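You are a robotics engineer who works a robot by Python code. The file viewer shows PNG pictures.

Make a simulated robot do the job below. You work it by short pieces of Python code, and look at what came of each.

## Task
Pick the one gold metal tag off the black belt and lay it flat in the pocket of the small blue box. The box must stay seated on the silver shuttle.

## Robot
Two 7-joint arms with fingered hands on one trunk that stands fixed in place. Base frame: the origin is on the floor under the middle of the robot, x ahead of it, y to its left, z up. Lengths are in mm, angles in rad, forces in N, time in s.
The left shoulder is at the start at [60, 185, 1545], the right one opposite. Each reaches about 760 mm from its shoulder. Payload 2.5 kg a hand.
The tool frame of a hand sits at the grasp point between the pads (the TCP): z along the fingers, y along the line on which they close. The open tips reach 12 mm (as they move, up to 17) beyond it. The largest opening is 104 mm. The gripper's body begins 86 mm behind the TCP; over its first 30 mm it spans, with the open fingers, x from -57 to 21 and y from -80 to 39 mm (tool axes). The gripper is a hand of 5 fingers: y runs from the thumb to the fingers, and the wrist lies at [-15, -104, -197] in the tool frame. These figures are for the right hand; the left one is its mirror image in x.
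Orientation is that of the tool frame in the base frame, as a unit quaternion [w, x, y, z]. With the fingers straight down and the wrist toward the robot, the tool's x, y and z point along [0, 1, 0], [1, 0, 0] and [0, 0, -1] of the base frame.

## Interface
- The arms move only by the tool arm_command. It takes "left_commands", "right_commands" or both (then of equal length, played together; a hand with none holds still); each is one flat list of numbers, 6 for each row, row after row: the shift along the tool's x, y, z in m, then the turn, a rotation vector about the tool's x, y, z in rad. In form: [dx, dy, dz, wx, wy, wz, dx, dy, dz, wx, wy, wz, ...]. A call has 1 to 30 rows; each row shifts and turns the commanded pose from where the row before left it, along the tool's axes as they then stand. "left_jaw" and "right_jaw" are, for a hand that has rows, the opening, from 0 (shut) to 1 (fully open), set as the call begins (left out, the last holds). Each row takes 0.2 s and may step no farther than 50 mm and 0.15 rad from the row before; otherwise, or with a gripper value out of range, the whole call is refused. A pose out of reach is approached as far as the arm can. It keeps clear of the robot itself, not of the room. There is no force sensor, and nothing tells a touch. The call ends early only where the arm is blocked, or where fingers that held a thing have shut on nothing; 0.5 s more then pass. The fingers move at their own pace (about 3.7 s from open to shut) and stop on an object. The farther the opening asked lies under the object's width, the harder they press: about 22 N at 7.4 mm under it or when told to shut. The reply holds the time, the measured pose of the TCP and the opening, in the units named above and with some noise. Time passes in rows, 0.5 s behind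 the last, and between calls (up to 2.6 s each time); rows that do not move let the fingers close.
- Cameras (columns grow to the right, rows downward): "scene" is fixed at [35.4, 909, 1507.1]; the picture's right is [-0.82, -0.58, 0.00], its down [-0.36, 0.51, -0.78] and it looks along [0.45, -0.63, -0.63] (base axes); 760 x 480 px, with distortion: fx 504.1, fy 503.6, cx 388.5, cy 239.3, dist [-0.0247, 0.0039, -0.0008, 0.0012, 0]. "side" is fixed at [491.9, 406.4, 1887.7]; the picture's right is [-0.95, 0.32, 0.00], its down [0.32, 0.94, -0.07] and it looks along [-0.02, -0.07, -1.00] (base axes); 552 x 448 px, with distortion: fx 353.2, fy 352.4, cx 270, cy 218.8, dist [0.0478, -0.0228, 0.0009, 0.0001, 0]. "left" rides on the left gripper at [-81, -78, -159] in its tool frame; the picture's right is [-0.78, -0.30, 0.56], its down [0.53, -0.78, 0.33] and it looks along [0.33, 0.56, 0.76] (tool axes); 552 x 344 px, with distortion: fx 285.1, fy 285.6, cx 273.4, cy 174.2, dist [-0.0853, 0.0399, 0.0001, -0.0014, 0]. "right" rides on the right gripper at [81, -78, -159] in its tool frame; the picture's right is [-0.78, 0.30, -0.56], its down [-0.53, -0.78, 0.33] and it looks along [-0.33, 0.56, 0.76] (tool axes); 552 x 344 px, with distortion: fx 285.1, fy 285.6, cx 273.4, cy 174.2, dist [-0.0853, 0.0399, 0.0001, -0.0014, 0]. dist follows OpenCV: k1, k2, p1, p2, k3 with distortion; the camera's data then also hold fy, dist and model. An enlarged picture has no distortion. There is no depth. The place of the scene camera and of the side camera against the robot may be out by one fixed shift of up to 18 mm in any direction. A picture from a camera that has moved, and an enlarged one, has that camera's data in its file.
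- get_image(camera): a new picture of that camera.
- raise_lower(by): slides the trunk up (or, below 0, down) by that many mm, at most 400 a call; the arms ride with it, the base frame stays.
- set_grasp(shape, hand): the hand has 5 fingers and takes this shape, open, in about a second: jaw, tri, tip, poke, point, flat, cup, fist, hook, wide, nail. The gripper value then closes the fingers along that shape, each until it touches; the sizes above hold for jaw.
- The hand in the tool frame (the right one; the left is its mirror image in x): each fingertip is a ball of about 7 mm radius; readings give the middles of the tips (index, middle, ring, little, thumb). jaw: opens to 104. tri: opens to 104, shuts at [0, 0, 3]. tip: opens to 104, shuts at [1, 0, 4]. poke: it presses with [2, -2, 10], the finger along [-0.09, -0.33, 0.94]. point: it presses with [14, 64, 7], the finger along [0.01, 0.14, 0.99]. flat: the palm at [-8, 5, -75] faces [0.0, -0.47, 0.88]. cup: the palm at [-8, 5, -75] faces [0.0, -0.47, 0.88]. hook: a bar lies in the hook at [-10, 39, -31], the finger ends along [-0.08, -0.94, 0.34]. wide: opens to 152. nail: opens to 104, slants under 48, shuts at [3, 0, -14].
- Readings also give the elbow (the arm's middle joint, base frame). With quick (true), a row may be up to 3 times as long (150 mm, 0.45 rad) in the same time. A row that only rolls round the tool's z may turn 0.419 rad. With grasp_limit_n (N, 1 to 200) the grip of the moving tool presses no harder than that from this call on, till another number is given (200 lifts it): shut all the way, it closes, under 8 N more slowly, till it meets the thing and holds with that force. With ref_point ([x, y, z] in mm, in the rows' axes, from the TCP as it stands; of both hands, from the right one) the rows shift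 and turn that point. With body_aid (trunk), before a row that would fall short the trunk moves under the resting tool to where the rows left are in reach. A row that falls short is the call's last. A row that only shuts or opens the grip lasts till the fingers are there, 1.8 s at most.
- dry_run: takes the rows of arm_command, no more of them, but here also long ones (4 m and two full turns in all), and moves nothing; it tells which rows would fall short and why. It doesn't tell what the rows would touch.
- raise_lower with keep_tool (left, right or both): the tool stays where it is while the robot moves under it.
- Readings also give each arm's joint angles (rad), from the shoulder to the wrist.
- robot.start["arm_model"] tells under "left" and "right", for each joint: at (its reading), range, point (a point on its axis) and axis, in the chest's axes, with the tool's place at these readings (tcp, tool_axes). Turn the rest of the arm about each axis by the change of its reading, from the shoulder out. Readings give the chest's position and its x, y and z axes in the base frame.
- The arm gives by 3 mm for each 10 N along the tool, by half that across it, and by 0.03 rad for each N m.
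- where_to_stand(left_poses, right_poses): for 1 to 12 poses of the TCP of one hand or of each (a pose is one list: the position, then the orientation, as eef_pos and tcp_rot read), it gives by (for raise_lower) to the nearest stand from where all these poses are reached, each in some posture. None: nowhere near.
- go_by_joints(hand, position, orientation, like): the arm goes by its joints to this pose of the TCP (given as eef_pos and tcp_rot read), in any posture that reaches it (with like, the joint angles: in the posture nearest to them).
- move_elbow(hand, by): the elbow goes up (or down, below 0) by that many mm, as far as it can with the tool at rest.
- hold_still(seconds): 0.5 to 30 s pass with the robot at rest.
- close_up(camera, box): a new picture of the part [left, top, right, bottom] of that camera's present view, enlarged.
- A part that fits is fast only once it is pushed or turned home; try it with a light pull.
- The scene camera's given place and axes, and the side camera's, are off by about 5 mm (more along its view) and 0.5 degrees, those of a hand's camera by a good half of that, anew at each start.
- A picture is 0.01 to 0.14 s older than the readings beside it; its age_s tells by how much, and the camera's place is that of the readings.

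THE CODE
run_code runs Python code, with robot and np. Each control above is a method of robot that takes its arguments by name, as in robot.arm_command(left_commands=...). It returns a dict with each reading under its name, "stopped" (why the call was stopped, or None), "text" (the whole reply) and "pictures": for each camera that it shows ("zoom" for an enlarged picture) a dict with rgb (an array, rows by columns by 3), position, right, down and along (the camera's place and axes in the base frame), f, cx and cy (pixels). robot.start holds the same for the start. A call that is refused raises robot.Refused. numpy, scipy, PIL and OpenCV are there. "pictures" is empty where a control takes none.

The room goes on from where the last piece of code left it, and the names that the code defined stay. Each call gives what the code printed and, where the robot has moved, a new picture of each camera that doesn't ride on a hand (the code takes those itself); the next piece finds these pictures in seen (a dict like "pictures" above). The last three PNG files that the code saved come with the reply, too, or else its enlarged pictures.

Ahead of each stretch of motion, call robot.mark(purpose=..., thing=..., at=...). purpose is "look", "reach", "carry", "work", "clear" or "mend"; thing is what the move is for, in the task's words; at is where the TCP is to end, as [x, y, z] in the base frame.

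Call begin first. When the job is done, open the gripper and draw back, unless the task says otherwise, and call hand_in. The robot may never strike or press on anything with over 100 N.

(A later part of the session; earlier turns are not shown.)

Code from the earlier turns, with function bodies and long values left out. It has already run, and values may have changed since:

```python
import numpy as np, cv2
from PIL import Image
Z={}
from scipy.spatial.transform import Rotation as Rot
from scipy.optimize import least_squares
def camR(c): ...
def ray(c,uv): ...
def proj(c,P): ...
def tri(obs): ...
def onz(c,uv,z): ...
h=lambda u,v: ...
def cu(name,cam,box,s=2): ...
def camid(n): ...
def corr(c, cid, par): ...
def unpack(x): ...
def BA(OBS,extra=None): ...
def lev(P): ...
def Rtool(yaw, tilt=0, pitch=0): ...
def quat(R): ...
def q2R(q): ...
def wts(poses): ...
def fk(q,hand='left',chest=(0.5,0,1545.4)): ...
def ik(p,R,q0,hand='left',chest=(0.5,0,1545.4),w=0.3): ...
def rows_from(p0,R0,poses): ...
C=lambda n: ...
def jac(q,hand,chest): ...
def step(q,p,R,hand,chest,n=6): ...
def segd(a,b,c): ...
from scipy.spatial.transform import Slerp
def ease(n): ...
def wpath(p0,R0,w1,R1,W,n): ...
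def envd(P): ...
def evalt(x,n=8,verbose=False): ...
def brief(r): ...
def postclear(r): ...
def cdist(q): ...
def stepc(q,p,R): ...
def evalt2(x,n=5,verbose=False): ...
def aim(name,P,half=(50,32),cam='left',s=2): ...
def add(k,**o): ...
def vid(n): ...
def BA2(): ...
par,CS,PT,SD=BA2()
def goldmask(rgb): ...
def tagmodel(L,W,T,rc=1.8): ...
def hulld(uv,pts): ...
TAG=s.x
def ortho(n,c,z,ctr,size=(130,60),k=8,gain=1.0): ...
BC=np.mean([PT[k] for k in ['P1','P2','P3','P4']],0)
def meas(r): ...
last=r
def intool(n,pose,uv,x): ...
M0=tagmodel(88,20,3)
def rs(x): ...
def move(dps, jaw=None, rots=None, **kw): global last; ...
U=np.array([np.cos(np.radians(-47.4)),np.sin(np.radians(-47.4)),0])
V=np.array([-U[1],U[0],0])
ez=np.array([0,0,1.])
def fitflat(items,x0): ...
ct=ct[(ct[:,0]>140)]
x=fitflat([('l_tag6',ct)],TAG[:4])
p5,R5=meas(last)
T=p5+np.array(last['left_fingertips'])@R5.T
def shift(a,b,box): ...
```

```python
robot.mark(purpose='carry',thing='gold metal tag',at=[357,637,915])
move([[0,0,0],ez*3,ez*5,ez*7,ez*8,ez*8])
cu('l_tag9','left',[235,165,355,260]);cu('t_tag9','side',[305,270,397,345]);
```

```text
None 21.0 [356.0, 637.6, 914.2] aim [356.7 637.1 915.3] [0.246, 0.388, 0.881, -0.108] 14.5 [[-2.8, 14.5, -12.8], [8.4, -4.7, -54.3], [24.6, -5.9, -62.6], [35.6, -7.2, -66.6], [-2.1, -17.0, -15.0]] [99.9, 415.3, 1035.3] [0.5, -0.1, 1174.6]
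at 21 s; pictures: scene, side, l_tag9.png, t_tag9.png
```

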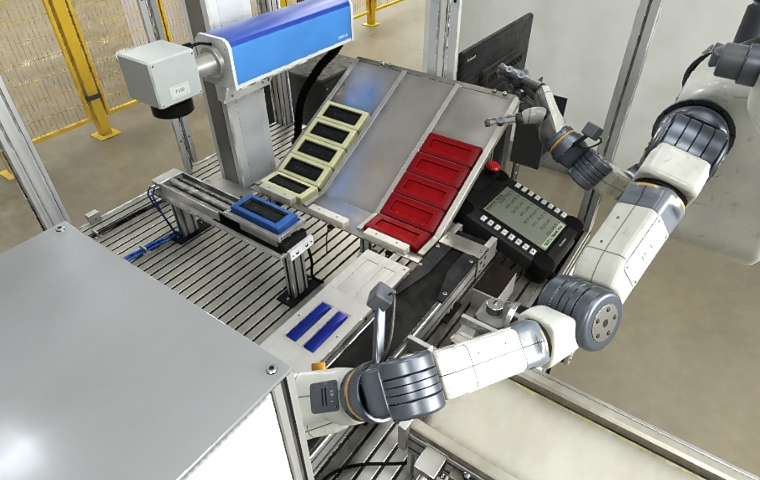

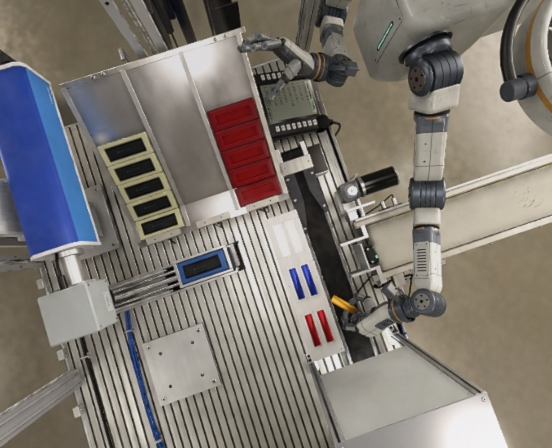

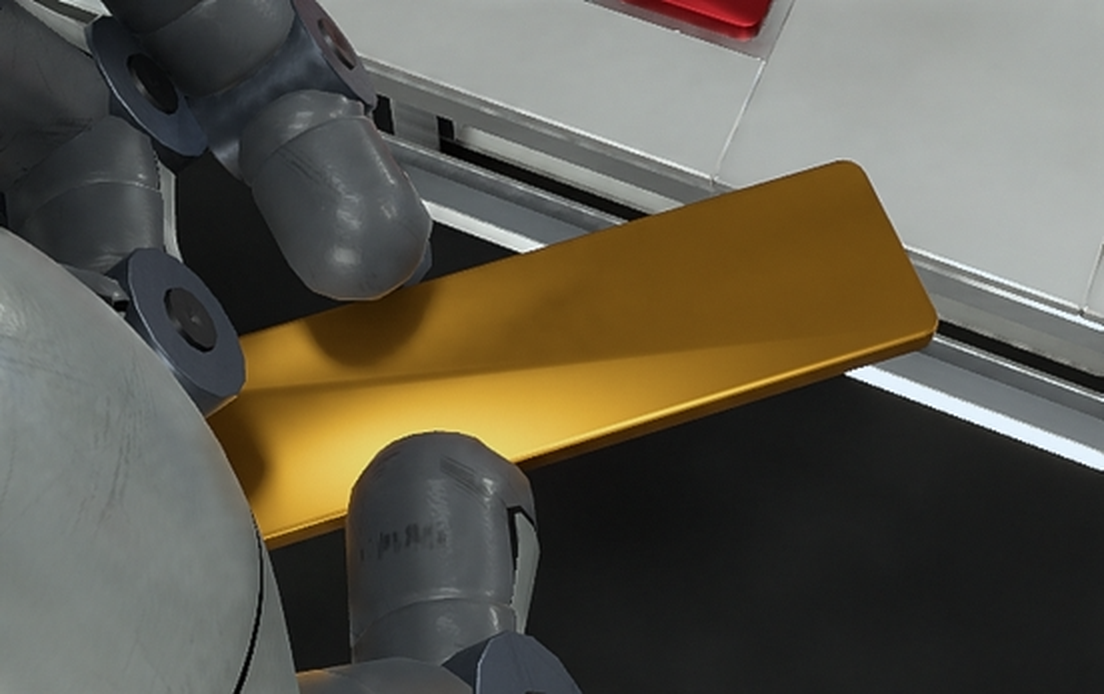

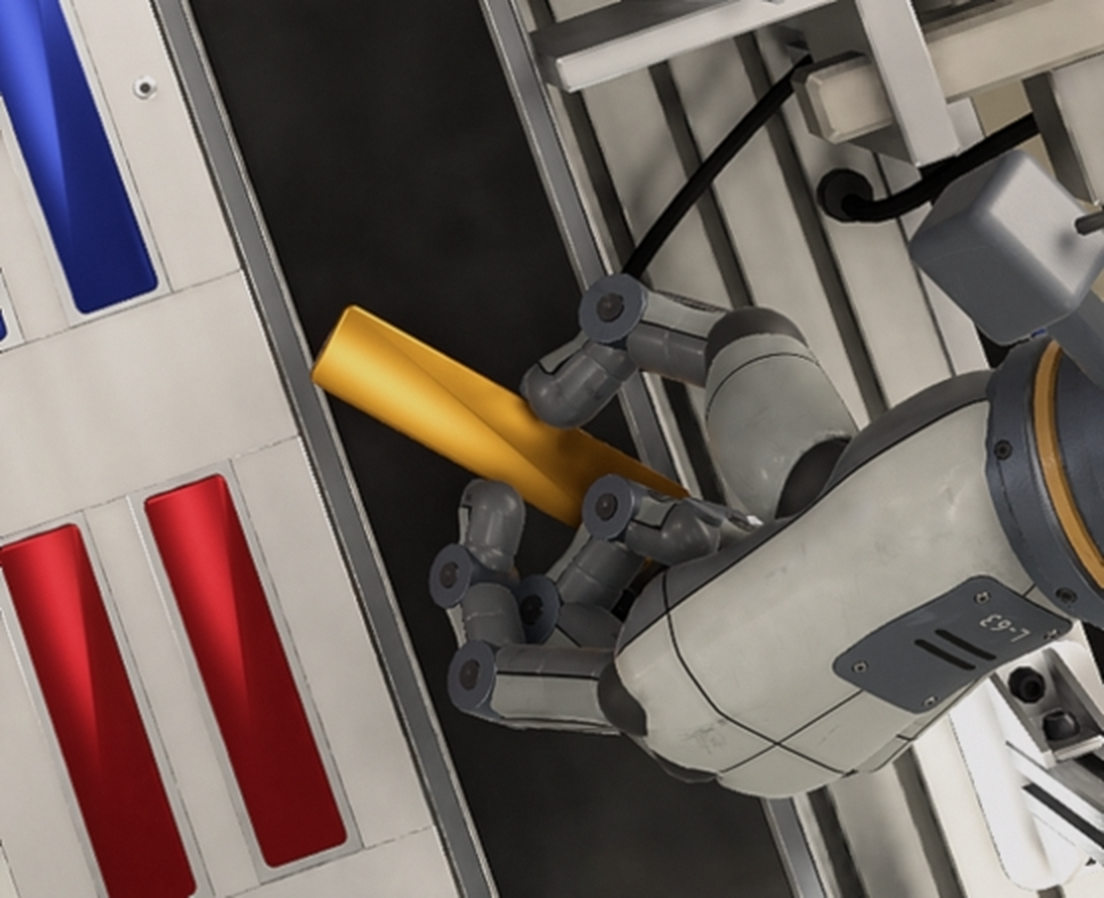

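```python
def fit6(items,x0,prior=None):
    def Rm(x): return Rot.from_euler('ZYX',x[3:6],degrees=True).as_matrix()
    def rs(x):
        M=M0@Rm(x).T+x[:3]
        return np.r_[np.concatenate([hulld(proj(c,M),ct) for c,ct in items]),x[5]/2]
    s=least_squares(rs,x0,loss='soft_l1');s=least_squares(rs,s.x,loss='cauchy',f_scale=0.7)
    print('fit',s.x,np.median(np.abs(s.fun)));return s.x,Rm(s.x)
def hullct(n,sel=None):
    ct=goldmask(Z[n]['rgb']);ct=ct[hulld(ct,ct)>-1.5]
    return ct if sel is None else ct[sel(ct)]
c1=hullct('l_tag9',lambda c:c[:,0]>137);c2=hullct('t_tag9',lambda c:(c[:,0]<280)|((c[:,1]<240)&(c[:,0]<330)))
x,Rt=fit6([(C('l_tag9'),c1),(C('t_tag9'),c2)],[357,636,923,-47.4,0,0])
fit6([(C('l_tag9'),c1)],x)
p9,R9=meas(last);tin=R9.T@(x[:3]-p9);Rin=R9.T@Rt;print('tag in tool',tin)
Rp=Rot.from_euler('z',-x[3],degrees=True).as_matrix()@R9
pp=np.array([BC[0],BC[1],BC[2]+3+18])-Rp@tin;print(pp)
n=24;sl=Slerp([0,1],Rot.from_matrix([R9,Rp]));path=[]
t=np.arange(1,n+1)/n;ss=t-0.8*np.sin(2*np.pi*t)/(2*np.pi);nb=np.array([0.57,0.82,0])
for s_ in ss:
    s_=min(s_,1);p=p9+(pp-p9)*s_+nb*22*np.sin(np.pi*s_);p[2]=p9[2]+(pp[2]-p9[2])*(1-(1-s_)**3)+24*np.sin(np.pi*s_);path.append((p,sl(s_).as_matrix()))
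q=np.array(last['left_joint angles']);chs=np.array(last['chest position'])
for p,R in path:
    q,e=step(q,p,R,'left',chs);pts=fk(q,'left',chs)[2];print(q,p,pts[3],pts[5],p+R@[-81,-78,-159])
rl=rows_from(p9,R9,path);print(np.linalg.norm(np.reshape(rl,(-1,2,3)),axis=2).max(0)*1000)
print(robot.dry_run(left_commands=rows_from(p9,R9,path+[(pp-ez*22+[2,0,0],Rp)]))['text'])
```

```text
fit [354.97 634.27 927.73 -47.72   0.77  -2.86] 0.31958215957584457
fit [357.92 634.03 923.09 -46.89   2.51   1.73] 0.2621212934162145
tag in tool [ -8.52  -3.   -10.66]
[683.88 410.12 962.33]
[ 0.19  0.95  0.94  0.89  1.01 -1.33 -0.19] [359.2  636.11 916.1 ] [  99.06  414.22 1035.87] [ 204.27  649.19 1077.04] [ 293.1   592.51 1094.02]
[ 0.19  0.94  0.93  0.91  1.   -1.33 -0.17] [363.22 634.24 918.47] [  99.87  413.08 1034.23] [ 208.18  645.9  1079.41] [ 297.52  590.04 1096.39]
[ 0.2   0.93  0.92  0.95  0.98 -1.32 -0.13] [368.84 631.62 921.71] [ 101.13  411.6  1032.2 ] [ 213.66  641.31 1082.65] [ 303.71  586.59 1099.63]
[ 0.2   0.92  0.9   0.99  0.96 -1.32 -0.07] [376.7  627.95 926.12] [ 103.11  409.68 1029.76] [ 221.38  634.86 1087.06] [ 312.38  581.76 1104.04]
[ 0.22  0.91  0.87  1.04  0.93 -1.31 -0.  ] [387.31 622.96 931.86] [ 106.14  407.37 1027.13] [ 231.86  626.13 1092.8 ] [ 324.12  575.24 1109.78]
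[ 0.24  0.89  0.83  1.09  0.9  -1.3   0.09] [400.94 616.48 938.85] [ 110.58  404.73 1024.64] [ 245.46  614.81 1099.79] [ 339.26  566.81 1116.77]
[ 0.27  0.88  0.78  1.15  0.85 -1.29  0.19] [417.65 608.35 946.81] [ 116.85  401.83 1022.65] [ 262.35  600.73 1107.75] [ 357.92  556.35 1124.73]
[ 0.31  0.86  0.71  1.2   0.78 -1.28  0.31] [437.23 598.49 955.24] [ 125.32  398.6  1021.45] [ 282.43  583.85 1116.17] [ 379.92  543.84 1133.16]
[ 0.36  0.85  0.62  1.24  0.7  -1.28  0.44] [459.22 586.85 963.47] [ 136.36  394.72 1021.16] [ 305.39  564.26 1124.4 ] [ 404.8   529.33 1141.39]
[ 0.43  0.82  0.53  1.27  0.61 -1.28  0.58] [482.97 573.45 970.78] [ 150.16  389.59 1021.68] [ 330.66  542.18 1131.72] [ 431.9   512.93 1148.7 ]
[ 0.51  0.79  0.42  1.29  0.5  -1.28  0.71] [507.67 558.38 976.54] [ 166.59  382.46 1022.82] [ 357.52  518.   1137.48] [ 460.34  494.9  1154.46]
[ 0.59  0.75  0.32  1.29  0.39 -1.29  0.84] [532.48 541.9  980.32] [ 184.95  372.8  1024.51] [ 385.13  492.27 1141.25] [ 489.18  475.6  1158.24]
[ 0.68  0.69  0.23  1.26  0.27 -1.29  0.95] [556.61 524.43 981.97] [ 204.1   360.66 1026.93] [ 412.62  465.75 1142.91] [ 517.51  455.57 1159.89]
[ 0.75  0.63  0.15  1.22  0.15 -1.3   1.06] [579.37 506.57 981.7 ] [ 222.85  346.68 1030.41] [ 439.17  439.32 1142.64] [ 544.49  435.48 1159.62]
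[ 0.82  0.57  0.08  1.16  0.04 -1.3   1.16] [600.23 489.02 979.95] [ 240.28  331.85 1035.29] [ 464.08  413.94 1140.89] [ 569.44  416.07 1157.87]
[ 0.89  0.51  0.03  1.08 -0.05 -1.29  1.26] [618.83 472.5  977.28] [ 255.88  317.17 1041.73] [ 486.72  390.5  1138.22] [ 591.84  398.05 1155.19]
[ 0.95  0.46 -0.02  1.   -0.14 -1.28  1.34] [634.91 457.61 974.23] [ 269.43  303.48 1049.67] [ 506.66  369.72 1135.18] [ 611.32  382.02 1152.15]
[ 1.01  0.41 -0.05  0.91 -0.2  -1.26  1.42] [648.37 444.81 971.27] [ 280.9   291.34 1058.77] [ 523.58  352.07 1132.21] [ 627.69  368.37 1149.19]
[ 1.06  0.37 -0.08  0.81 -0.26 -1.24  1.49] [659.22 434.32 968.66] [ 290.32  281.08 1068.52] [ 537.37  337.74 1129.61] [ 640.93  357.27 1146.58]
[ 1.11  0.34 -0.1   0.72 -0.3  -1.22  1.55] [667.6  426.13 966.56] [ 297.82  272.77 1078.26] [ 548.11  326.65 1127.5 ] [ 651.17  348.67 1144.47]
[ 1.15  0.32 -0.12  0.64 -0.33 -1.2   1.59] [673.79 420.05 964.96] [ 303.58  266.29 1087.36] [ 556.1   318.45 1125.91] [ 658.75  342.31 1142.88]
[ 1.18  0.3  -0.13  0.57 -0.35 -1.18  1.63] [678.21 415.71 963.82] [ 307.87  261.41 1095.38] [ 561.82  312.62 1124.76] [ 664.15  337.78 1141.74]
[ 1.21  0.28 -0.14  0.51 -0.36 -1.16  1.66] [681.37 412.6  962.99] [ 311.11  257.67 1102.35] [ 565.92  308.45 1123.94] [ 668.03  334.54 1140.91]
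[ 1.24  0.27 -0.15  0.46 -0.38 -1.14  1.68] [683.88 410.12 962.33] [ 313.84  254.48 1109.05] [ 569.2   305.14 1123.28] [ 671.11  331.97 1140.25]
[30.02 62.15]
every row is in reach
left fingertips at the last pose, as now bent (base frame): [[683.0, 423.0, 953.0], [651.0, 405.0, 981.0], [633.0, 403.0, 980.0], [621.0, 402.0, 979.0], [681.0, 392.0, 954.0]]
at 21 s; pictures: scene, side
```

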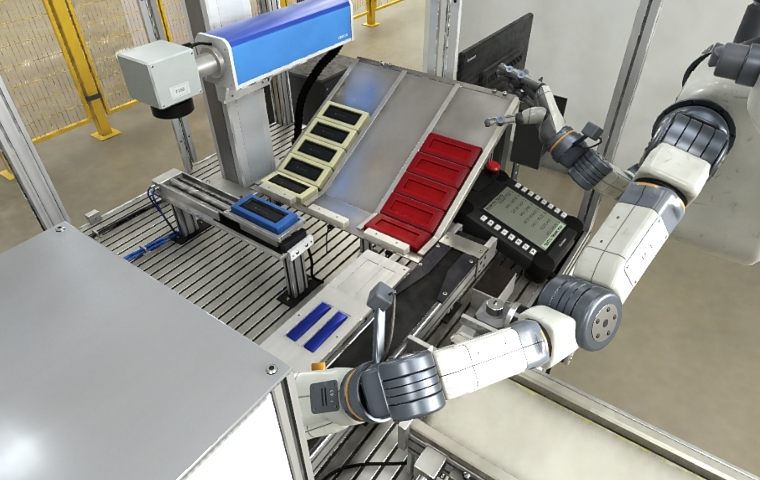

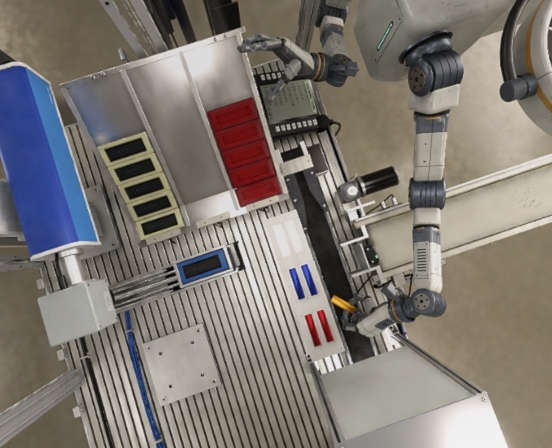

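```python
Rp=Rot.from_euler('z',47.3,degrees=True).as_matrix()@R9;pp=np.array([682.7,409,967.])
sl=Slerp([0,1],Rot.from_matrix([R9,Rp]));path=[]
for s_ in ss:
    s_=min(s_,1);p=p9+(pp-p9)*s_+nb*22*np.sin(np.pi*s_);p[2]=p9[2]+(pp[2]-p9[2])*(1-(1-s_)**3)+24*np.sin(np.pi*s_);path.append((p,sl(s_).as_matrix()))
robot.mark(purpose='carry',thing='gold metal tag',at=[683,409,950])
r=robot.arm_command(left_commands=rows_from(p9,R9,path));brief(r);last=r
cu('l_p1','left',[225,150,375,270]);cu('t_p1','side',[158,230,250,305]);cu('s_p1','scene',[205,165,331,250]);
```

```text
stopped None
clock 26.2
left_eef_pos [682.9, 407.6, 967.5]
left_tcp_rot [0.269, 0.003, 0.963, 0.001]
left_width 15.0
left_fingertips [[-2.8, 14.5, -12.8], [9.2, -3.9, -53.5], [25.3, -5.1, -61.0], [37.3, -6.6, -66.2], [-3.2, -16.7, -15.6]]
left_joint angles [1.232, 0.269, -0.133, 0.494, -0.387, -1.154, 1.658]
left_elbow [312.0, 253.4, 1108.8]
right_eef_pos [402.3, 38.4, 1121.2]
right_joint angles [0.183, -0.012, -1.141, 2.056, -1.702, -1.29, 2.18]
right_elbow [116.9, -162.7, 907.7]
chest position [0.5, -0.2, 1174.6]
at 26 s; pictures: scene, side, l_p1.png, t_p1.png, s_p1.png
```

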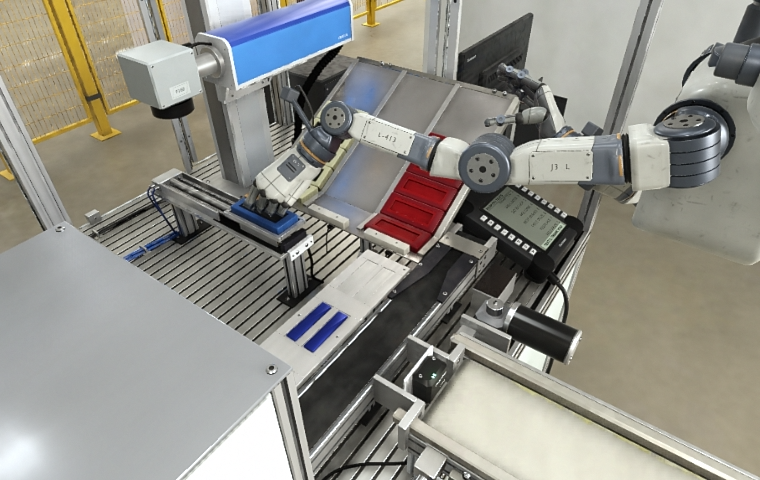

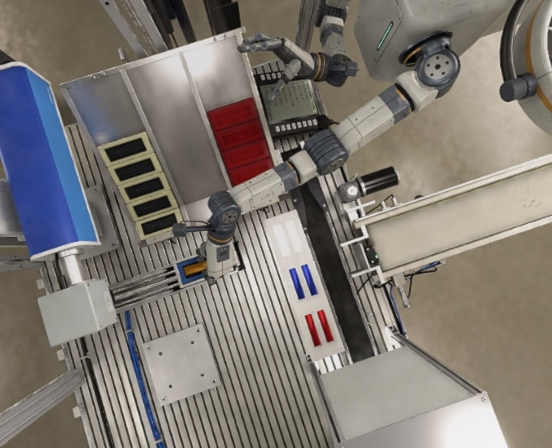

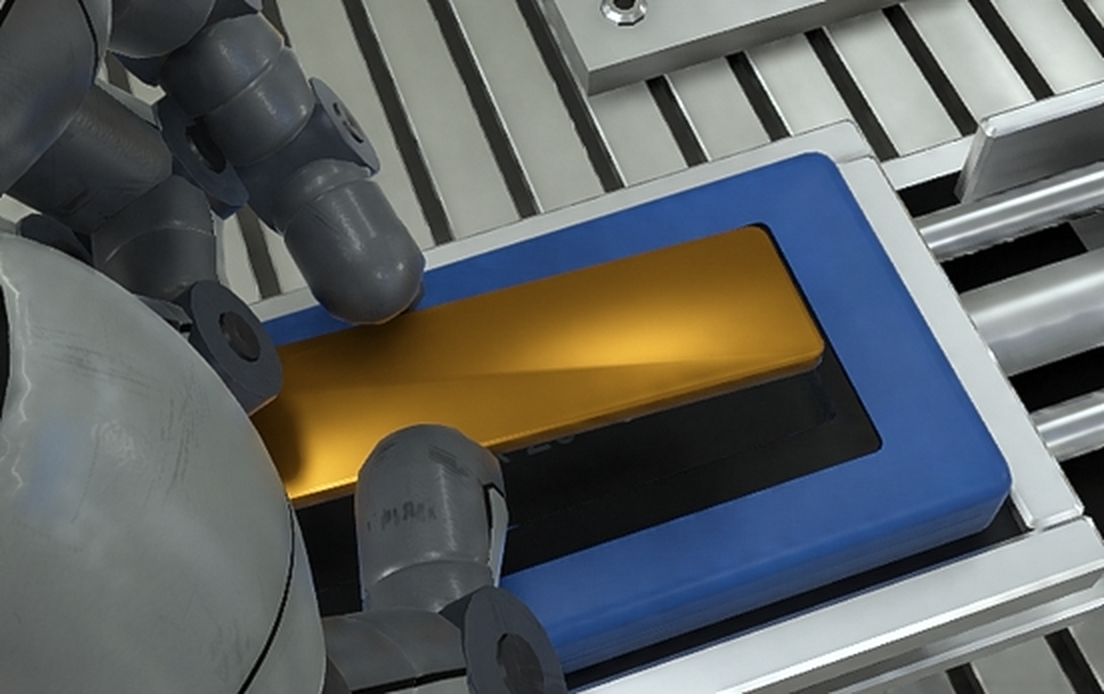

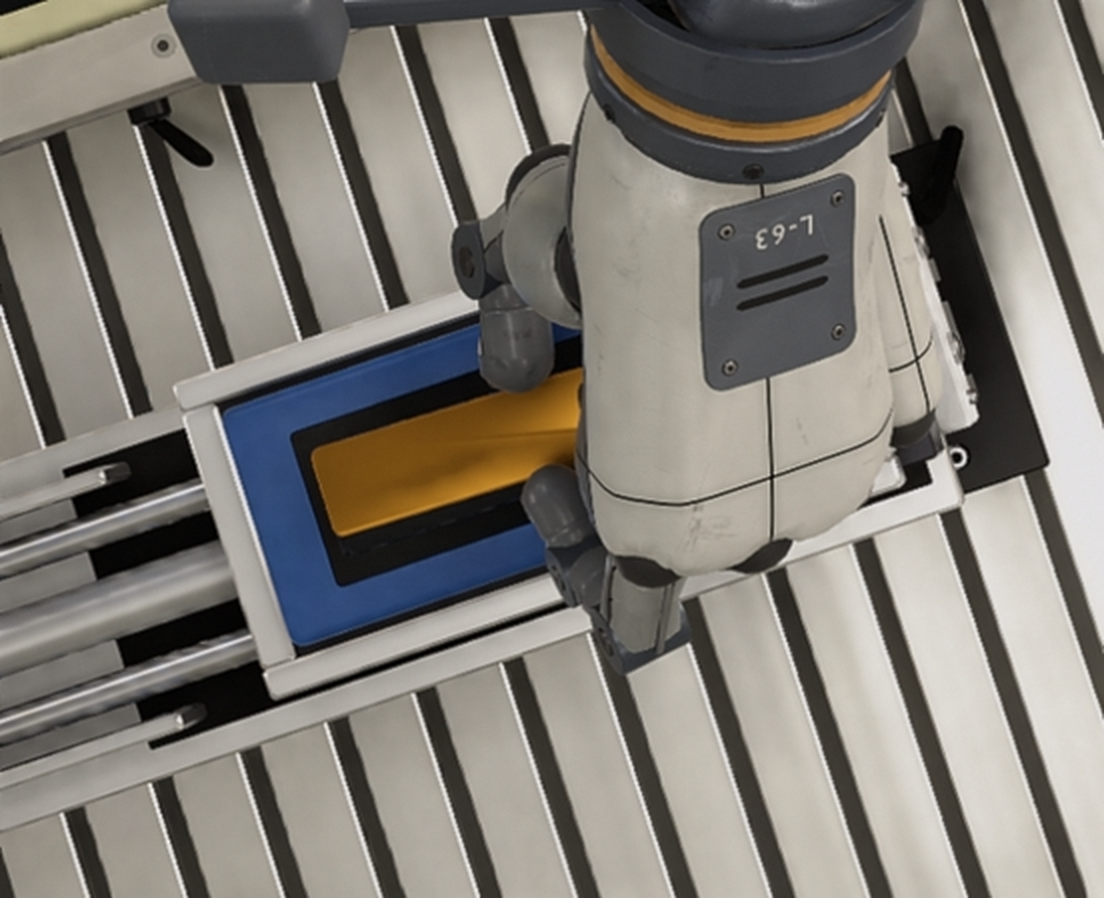

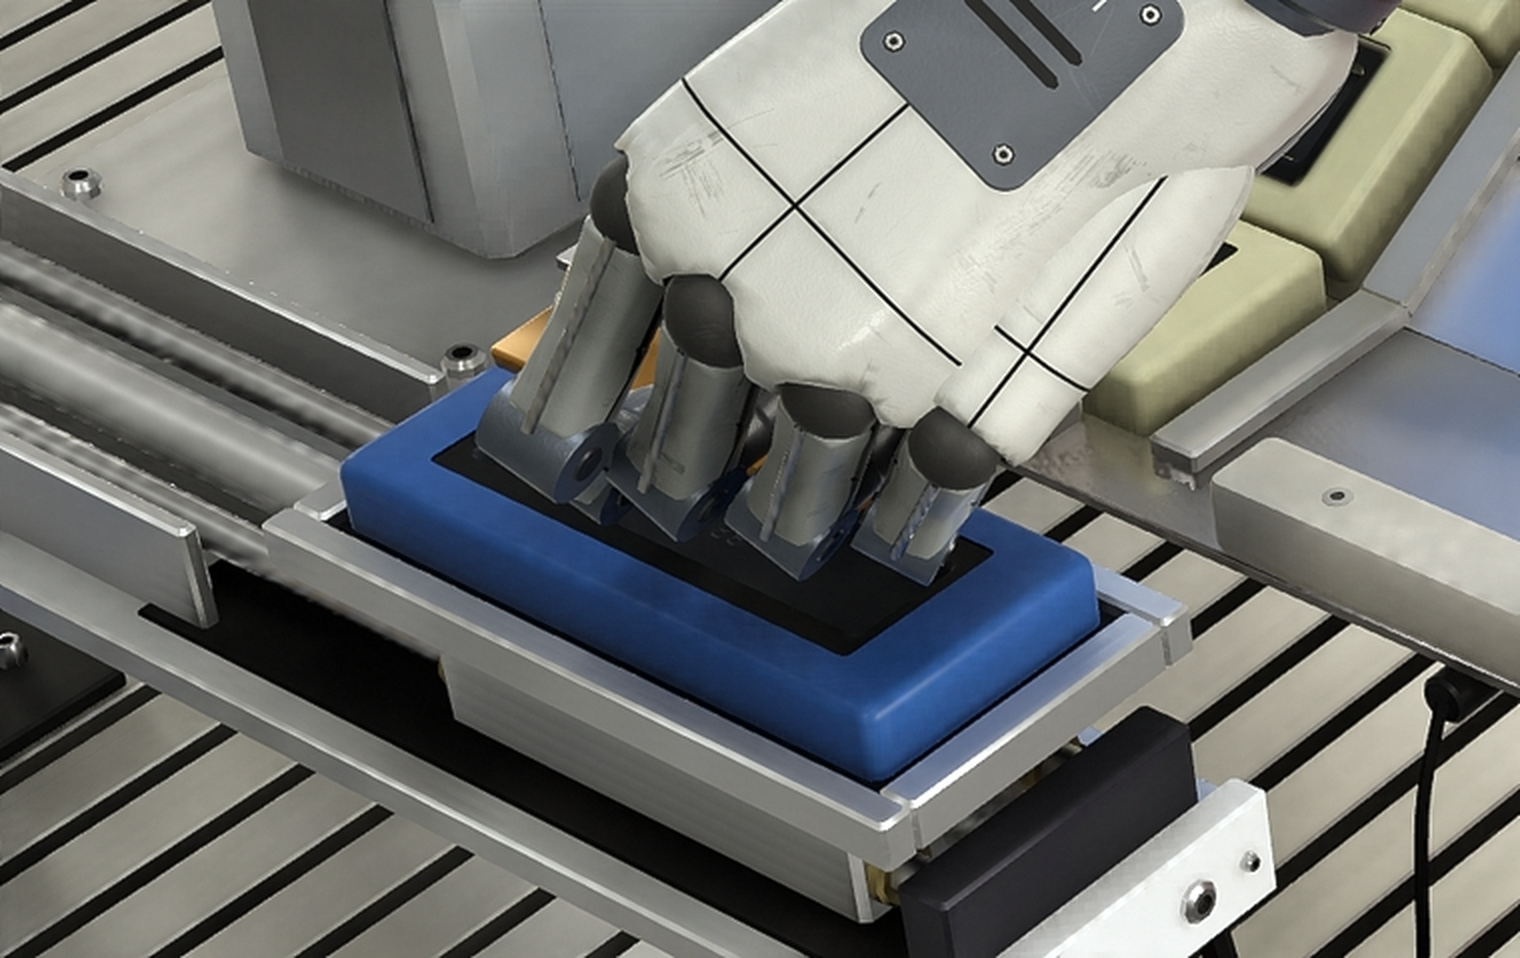

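```python
def insert_edge(n,c):
    # pixels on the border between the blue box and its black insert
    f=cv2.GaussianBlur(Z[n]['rgb'].astype(np.float32),(0,0),0.8);b=f[...,2]-f[...,0]
    Pc=[PT[k] for k in ['P1','P2','P3','P4']];out=[]
    from scipy.ndimage import map_coordinates as mc
    for i in range(4):
        A,B=Pc[i],Pc[(i+1)%4]
        for t_ in np.linspace(0.08,0.92,40 if i%2 else 20):
            P=A+(B-A)*t_;uv=proj(c,P);e=proj(c,B)-proj(c,A);nn=np.array([e[1],-e[0]]);nn/=np.linalg.norm(nn)
            if nn@(proj(c,BC)-uv)>0: nn=-nn
            k=np.arange(-9,9.01,.25);pts=uv+k[:,None]*nn
            if pts.min()<1 or pts[:,0].max()>b.shape[1]-2 or pts[:,1].max()>b.shape[0]-2: continue
            v=mc(b,[pts[:,1],pts[:,0]],order=1);hi=v[-4:].mean();lo=v[:4].mean()
            if hi<35 or abs(lo)>7 or v.min()<-8: continue
            j=np.argmax(v>(hi+lo)/2);out.append((i,pts[j]))
    return out
def refit(n,extra=[]):
    c0=C(n);Pc=[PT[k] for k in ['P1','P2','P3','P4']];E=insert_edge(n,c0)
    def cam(x):
        c=dict(c0);c['position']=c0['position']+x[:3];c['right'],c['down'],c['along']=(camR(c0)@Rot.from_rotvec(x[3:]/1000).as_matrix()).T;return c
    def rs(x):
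        c=cam(x);uv=proj(c,np.array(Pc));o=[]
        for i,p in E:
            e=uv[(i+1)%4]-uv[i];d=p-uv[i];o.append((e[0]*d[1]-e[1]*d[0])/np.linalg.norm(e))
        for P,p in extra: o+=list(2*(proj(c,P)-p))
        return np.r_[o,x[:3]/2,x[3:]/2]
    s=least_squares(rs,np.zeros(6),loss='soft_l1');print(n,np.bincount([e[0] for e in E],minlength=4),s.x,np.median(np.abs(s.fun)));return cam(s.x)
cl=refit('l_p1',[(PT['P1'],h(884,449)),(PT['P2'],h(767,220))]);ctp=refit('t_p1');cs=refit('s_p1')
c1=hullct('l_p1',lambda c:c[:,0]>150);c2=hullct('t_p1',lambda c:c[:,0]<240);c3=goldmask(Z['s_p1']['rgb'][140:200,230:280])+[230,140];c3=c3[(hulld(c3,c3)>-1.5)&(c3[:,0]<254)]
x,Rt=fit6([(cl,c1),(ctp,c2),(cs,np.repeat(c3,3,0))],[685,407,976,0,1,0])
fit6([(cl,c1)],x);fit6([(ctp,c2),(cs,np.repeat(c3,3,0))],x)
print(BC,x[:3]-BC)
def overlay(n,c,x,Rt,fn):
    im=cv2.resize(np.clip(255*(Z[n]['rgb']/255.)**0.6,0,255).astype(np.uint8),None,fx=2,fy=2,interpolation=cv2.INTER_CUBIC)
    uv=(proj(c,M0@Rt.T+x[:3])*2+.5).astype(np.float32);cv2.polylines(im,[np.round(cv2.convexHull(uv)).astype(np.int32)],True,(255,0,0),1)
    pk=BC+np.array([[46,12,0],[-46,12,0],[-46,-12,0],[46,-12,0]]);cv2.polylines(im,[np.round(proj(c,pk)*2+.5).astype(np.int32)],True,(0,255,0),1)
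    Image.fromarray(im).save(fn)
overlay('l_p1',cl,x,Rt,'o1.png');overlay('t_p1',ctp,x,Rt,'o2.png')
```

```text
l_p1 [ 0  0  0 19] [-1.87  1.82 -1.95 -0.36 -0.69 -0.39] 0.030753399534699216
t_p1 [ 6 18  0 16] [ 0.37  0.05 -2.27 -0.09  0.03  0.48] 0.22663804037169769
s_p1 [ 5 37 15  1] [ 2.25 -1.01 -0.41 -0.42  0.73 -1.8 ] 0.1448522799641318
fit [682.46 406.36 977.83  -2.46   1.48 -10.22] 0.3087846154573981
fit [687.22 411.23 966.73  -1.18   4.28  -2.3 ] 0.24732737081461664
fit [682.36 406.28 976.97  -2.02  -0.55 -14.72] 0.28206657027016035
[685.66 407.12 954.86] [-3.2  -0.76 22.97]
at 26 s; pictures: o1.png, o2.png
```

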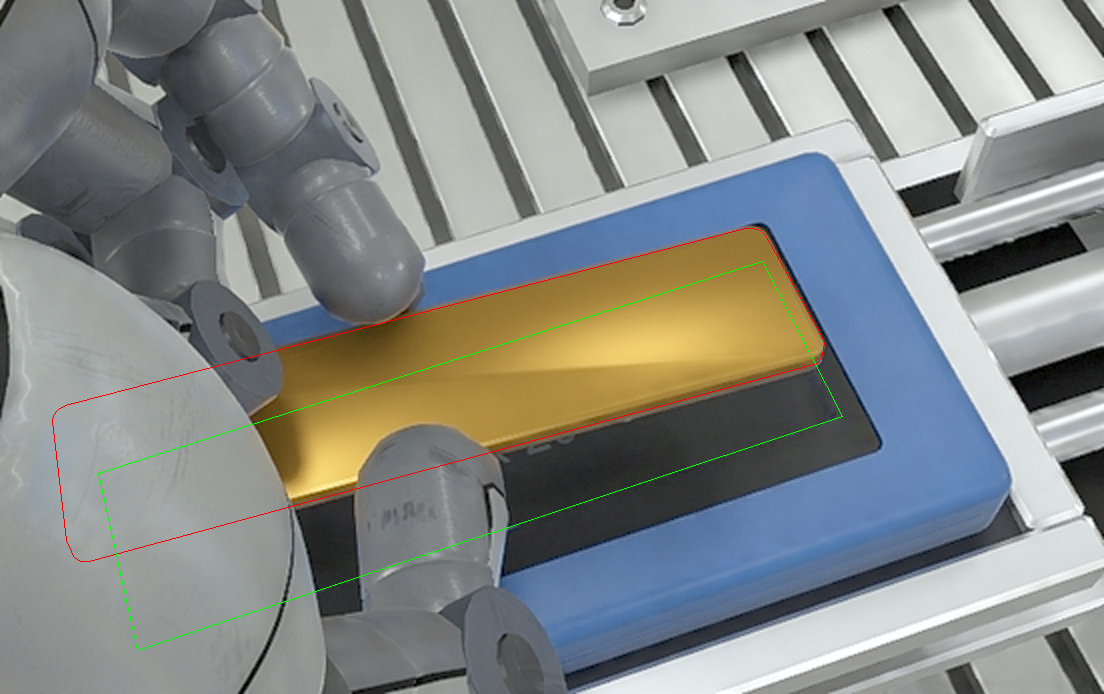

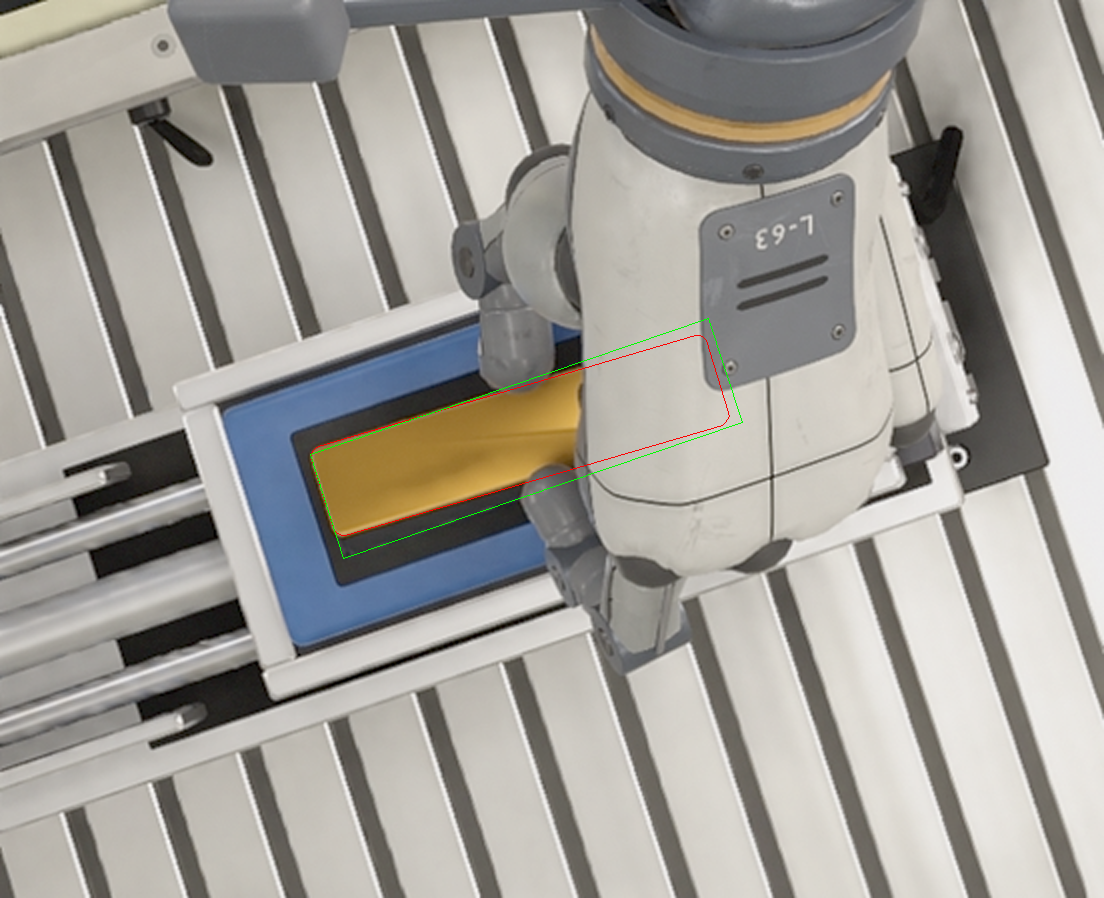

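```python
from scipy.ndimage import map_coordinates as mc
def gold2(n,thr=6,sel=None):
    f=cv2.GaussianBlur(Z[n]['rgb'].astype(np.float32),(0,0),0.6)
    core=np.zeros(f.shape[:2],np.uint8);cv2.fillPoly(core,[goldmask(Z[n]['rgb']).astype(np.int32)],1)
    k=np.zeros((15,1),np.uint8);k[:8]=1
    m=(((f[...,0]-f[...,2]>thr)&(cv2.dilate(core,k)>0))|(core>0)).astype(np.uint8)
    cs_,_=cv2.findContours(m,cv2.RETR_EXTERNAL,cv2.CHAIN_APPROX_NONE);ct=max(cs_,key=cv2.contourArea)[:,0].astype(float);ct=ct[hulld(ct,ct)>-2]
    return ct if sel is None else ct[sel(ct)]
print(Z['l_p1']['rgb'][192:210,350]);
c1=gold2('l_p1',4,lambda c:c[:,0]>150)
cl=refit('l_p1',[(PT['P1'],h(883,449)),(PT['P2'],h(766,220))])
x,Rt=fit6([(cl,c1),(ctp,c2),(cs,np.repeat(c3,3,0))],[685,407,976,0,1,0]);print(x[:3]-BC)
overlay('l_p1',cl,x,Rt,'o1.png')
for uv in [(883,449),(700,511.5),(510,578)]: print(onz(cl,h(*uv),BC[2])-BC)
cu('l_p1z','left',[300,180,360,235])
Image.fromarray(cv2.resize(np.clip(255*(Z['l_p1z']['rgb']/255.)**0.6,0,255).astype(np.uint8),None,fx=2,fy=2,interpolation=cv2.INTER_CUBIC)).save('l_p1z.png')
```

```text
[[125  86  20]
 [126  89  30]
 [ 98  65  17]
 [ 77  49  11]
 [ 73  50  20]
 [ 69  49  25]
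 [ 71  54  35]
 [ 72  61  48]
 [ 31  27  20]
 [ 23  23  20]
 [ 23  24  23]
 [ 24  25  24]
 [ 23  24  24]
 [ 22  24  23]
 [ 21  22  22]
 [ 22  23  23]
 [ 22  23  23]
 [ 24  25  24]]
l_p1 [ 0  0  0 19] [-1.7   1.88 -2.11 -0.36 -0.61 -0.2 ] 0.023313871319087357
fit [682.86 406.11 977.19  -2.26   1.88  -5.85] 0.2986843515014357
[-2.79 -1.01 22.33]
[ 48.82 -17.75   0.  ]
[ 24.31 -17.88   0.  ]
[ -0.5  -18.19   0.  ]
at 26 s; pictures: o1.png, l_p1z.png
```

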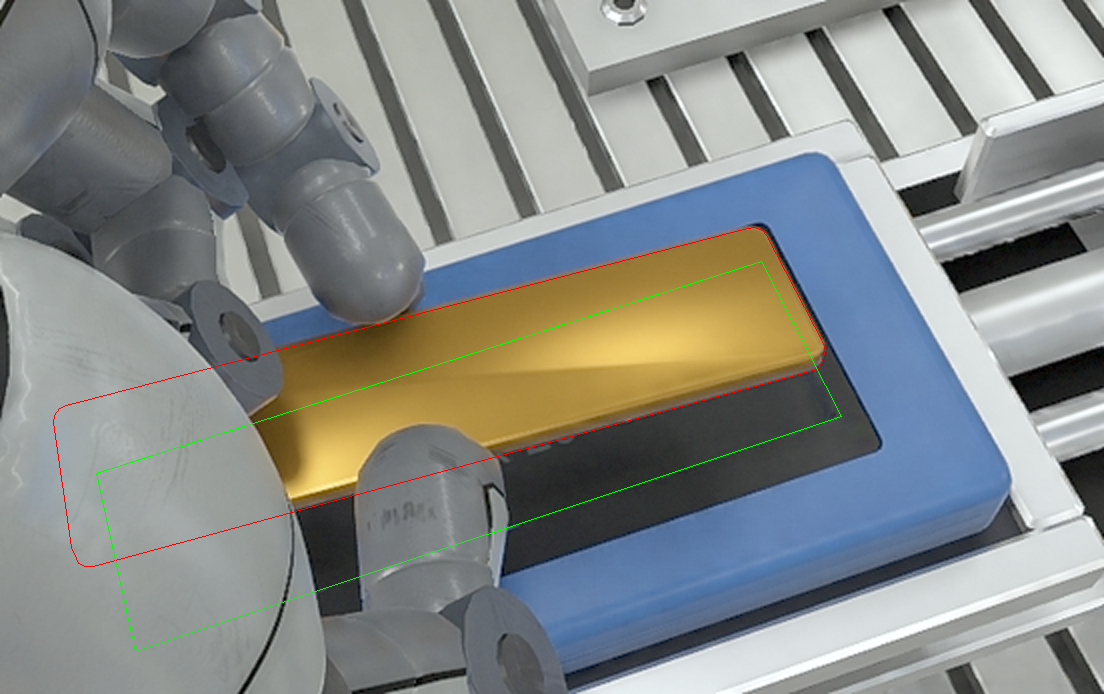

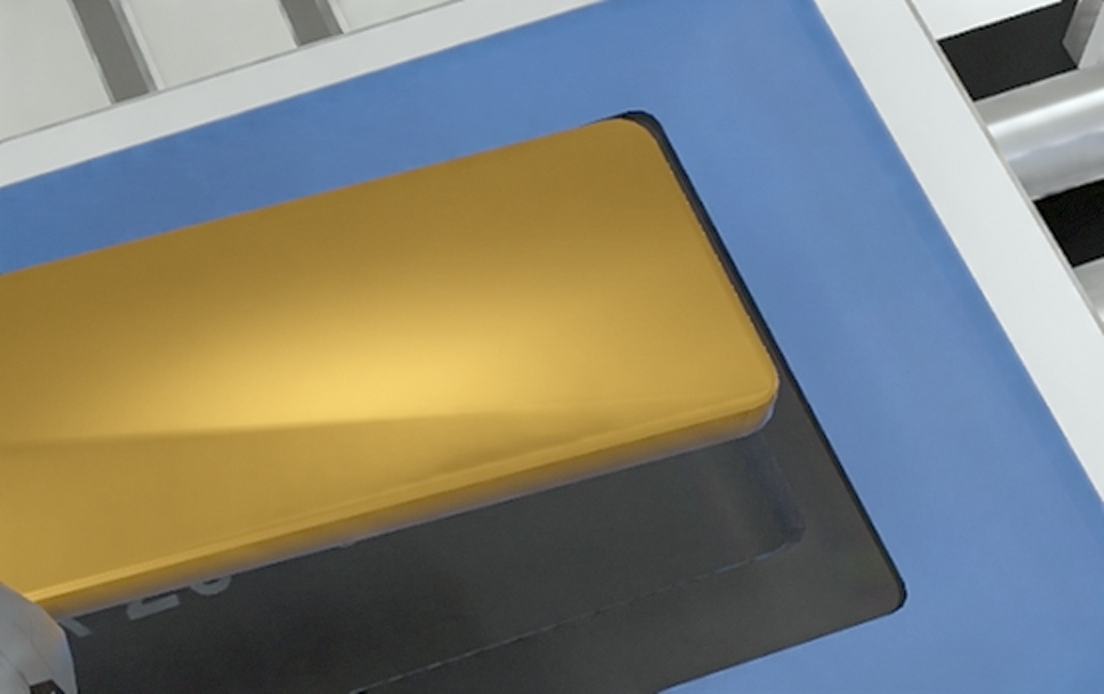

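```python
pm,Rm_=meas(last);rv=np.array([0,-1.8,2.2]);dR=Rot.from_rotvec(rv,degrees=True).as_matrix()
tagc=x[:3];goal=np.array([BC[0]-0.2,BC[1],BC[2]+3+4.5]);d=goal+dR@(pm-tagc)-pm;print(d)
t=robot.dry_run(left_commands=rows_from(pm,Rm_,[(pm+d,dR@Rm_),(pm+d+[1,0,-8],dR@Rm_)]))['text'];print(t)
if 'every row is in reach' in t:
    w=np.array([.15,.25,.25,.2,.1,.05]);move([d*k for k in w],rots=[rv*k for k in w])
    cu('l_p2','left',[225,150,375,270]);cu('t_p2','side',[158,230,250,305]);cu('s_p2','scene',[205,165,331,250]);
```

```text
[  2.84   1.02 -14.83]
every row is in reach
left fingertips at the last pose, as now bent (base frame): [[682.0, 423.0, 956.0], [651.0, 404.0, 983.0], [633.0, 401.0, 981.0], [621.0, 400.0, 979.0], [682.0, 392.0, 959.0]]
None 27.6 [686.7, 409.6, 952.3] aim [685.74 408.62 952.67] [0.284, -0.016, 0.959, 0.005] 15.0 [[-2.8, 14.5, -12.8], [9.2, -3.9, -53.5], [25.3, -5.1, -61.0], [37.3, -6.6, -66.2], [-3.2, -16.7, -15.6]] [312.5, 254.4, 1104.6] [0.5, -0.1, 1174.6]
at 28 s; pictures: scene, side, l_p2.png, t_p2.png, s_p2.png
```

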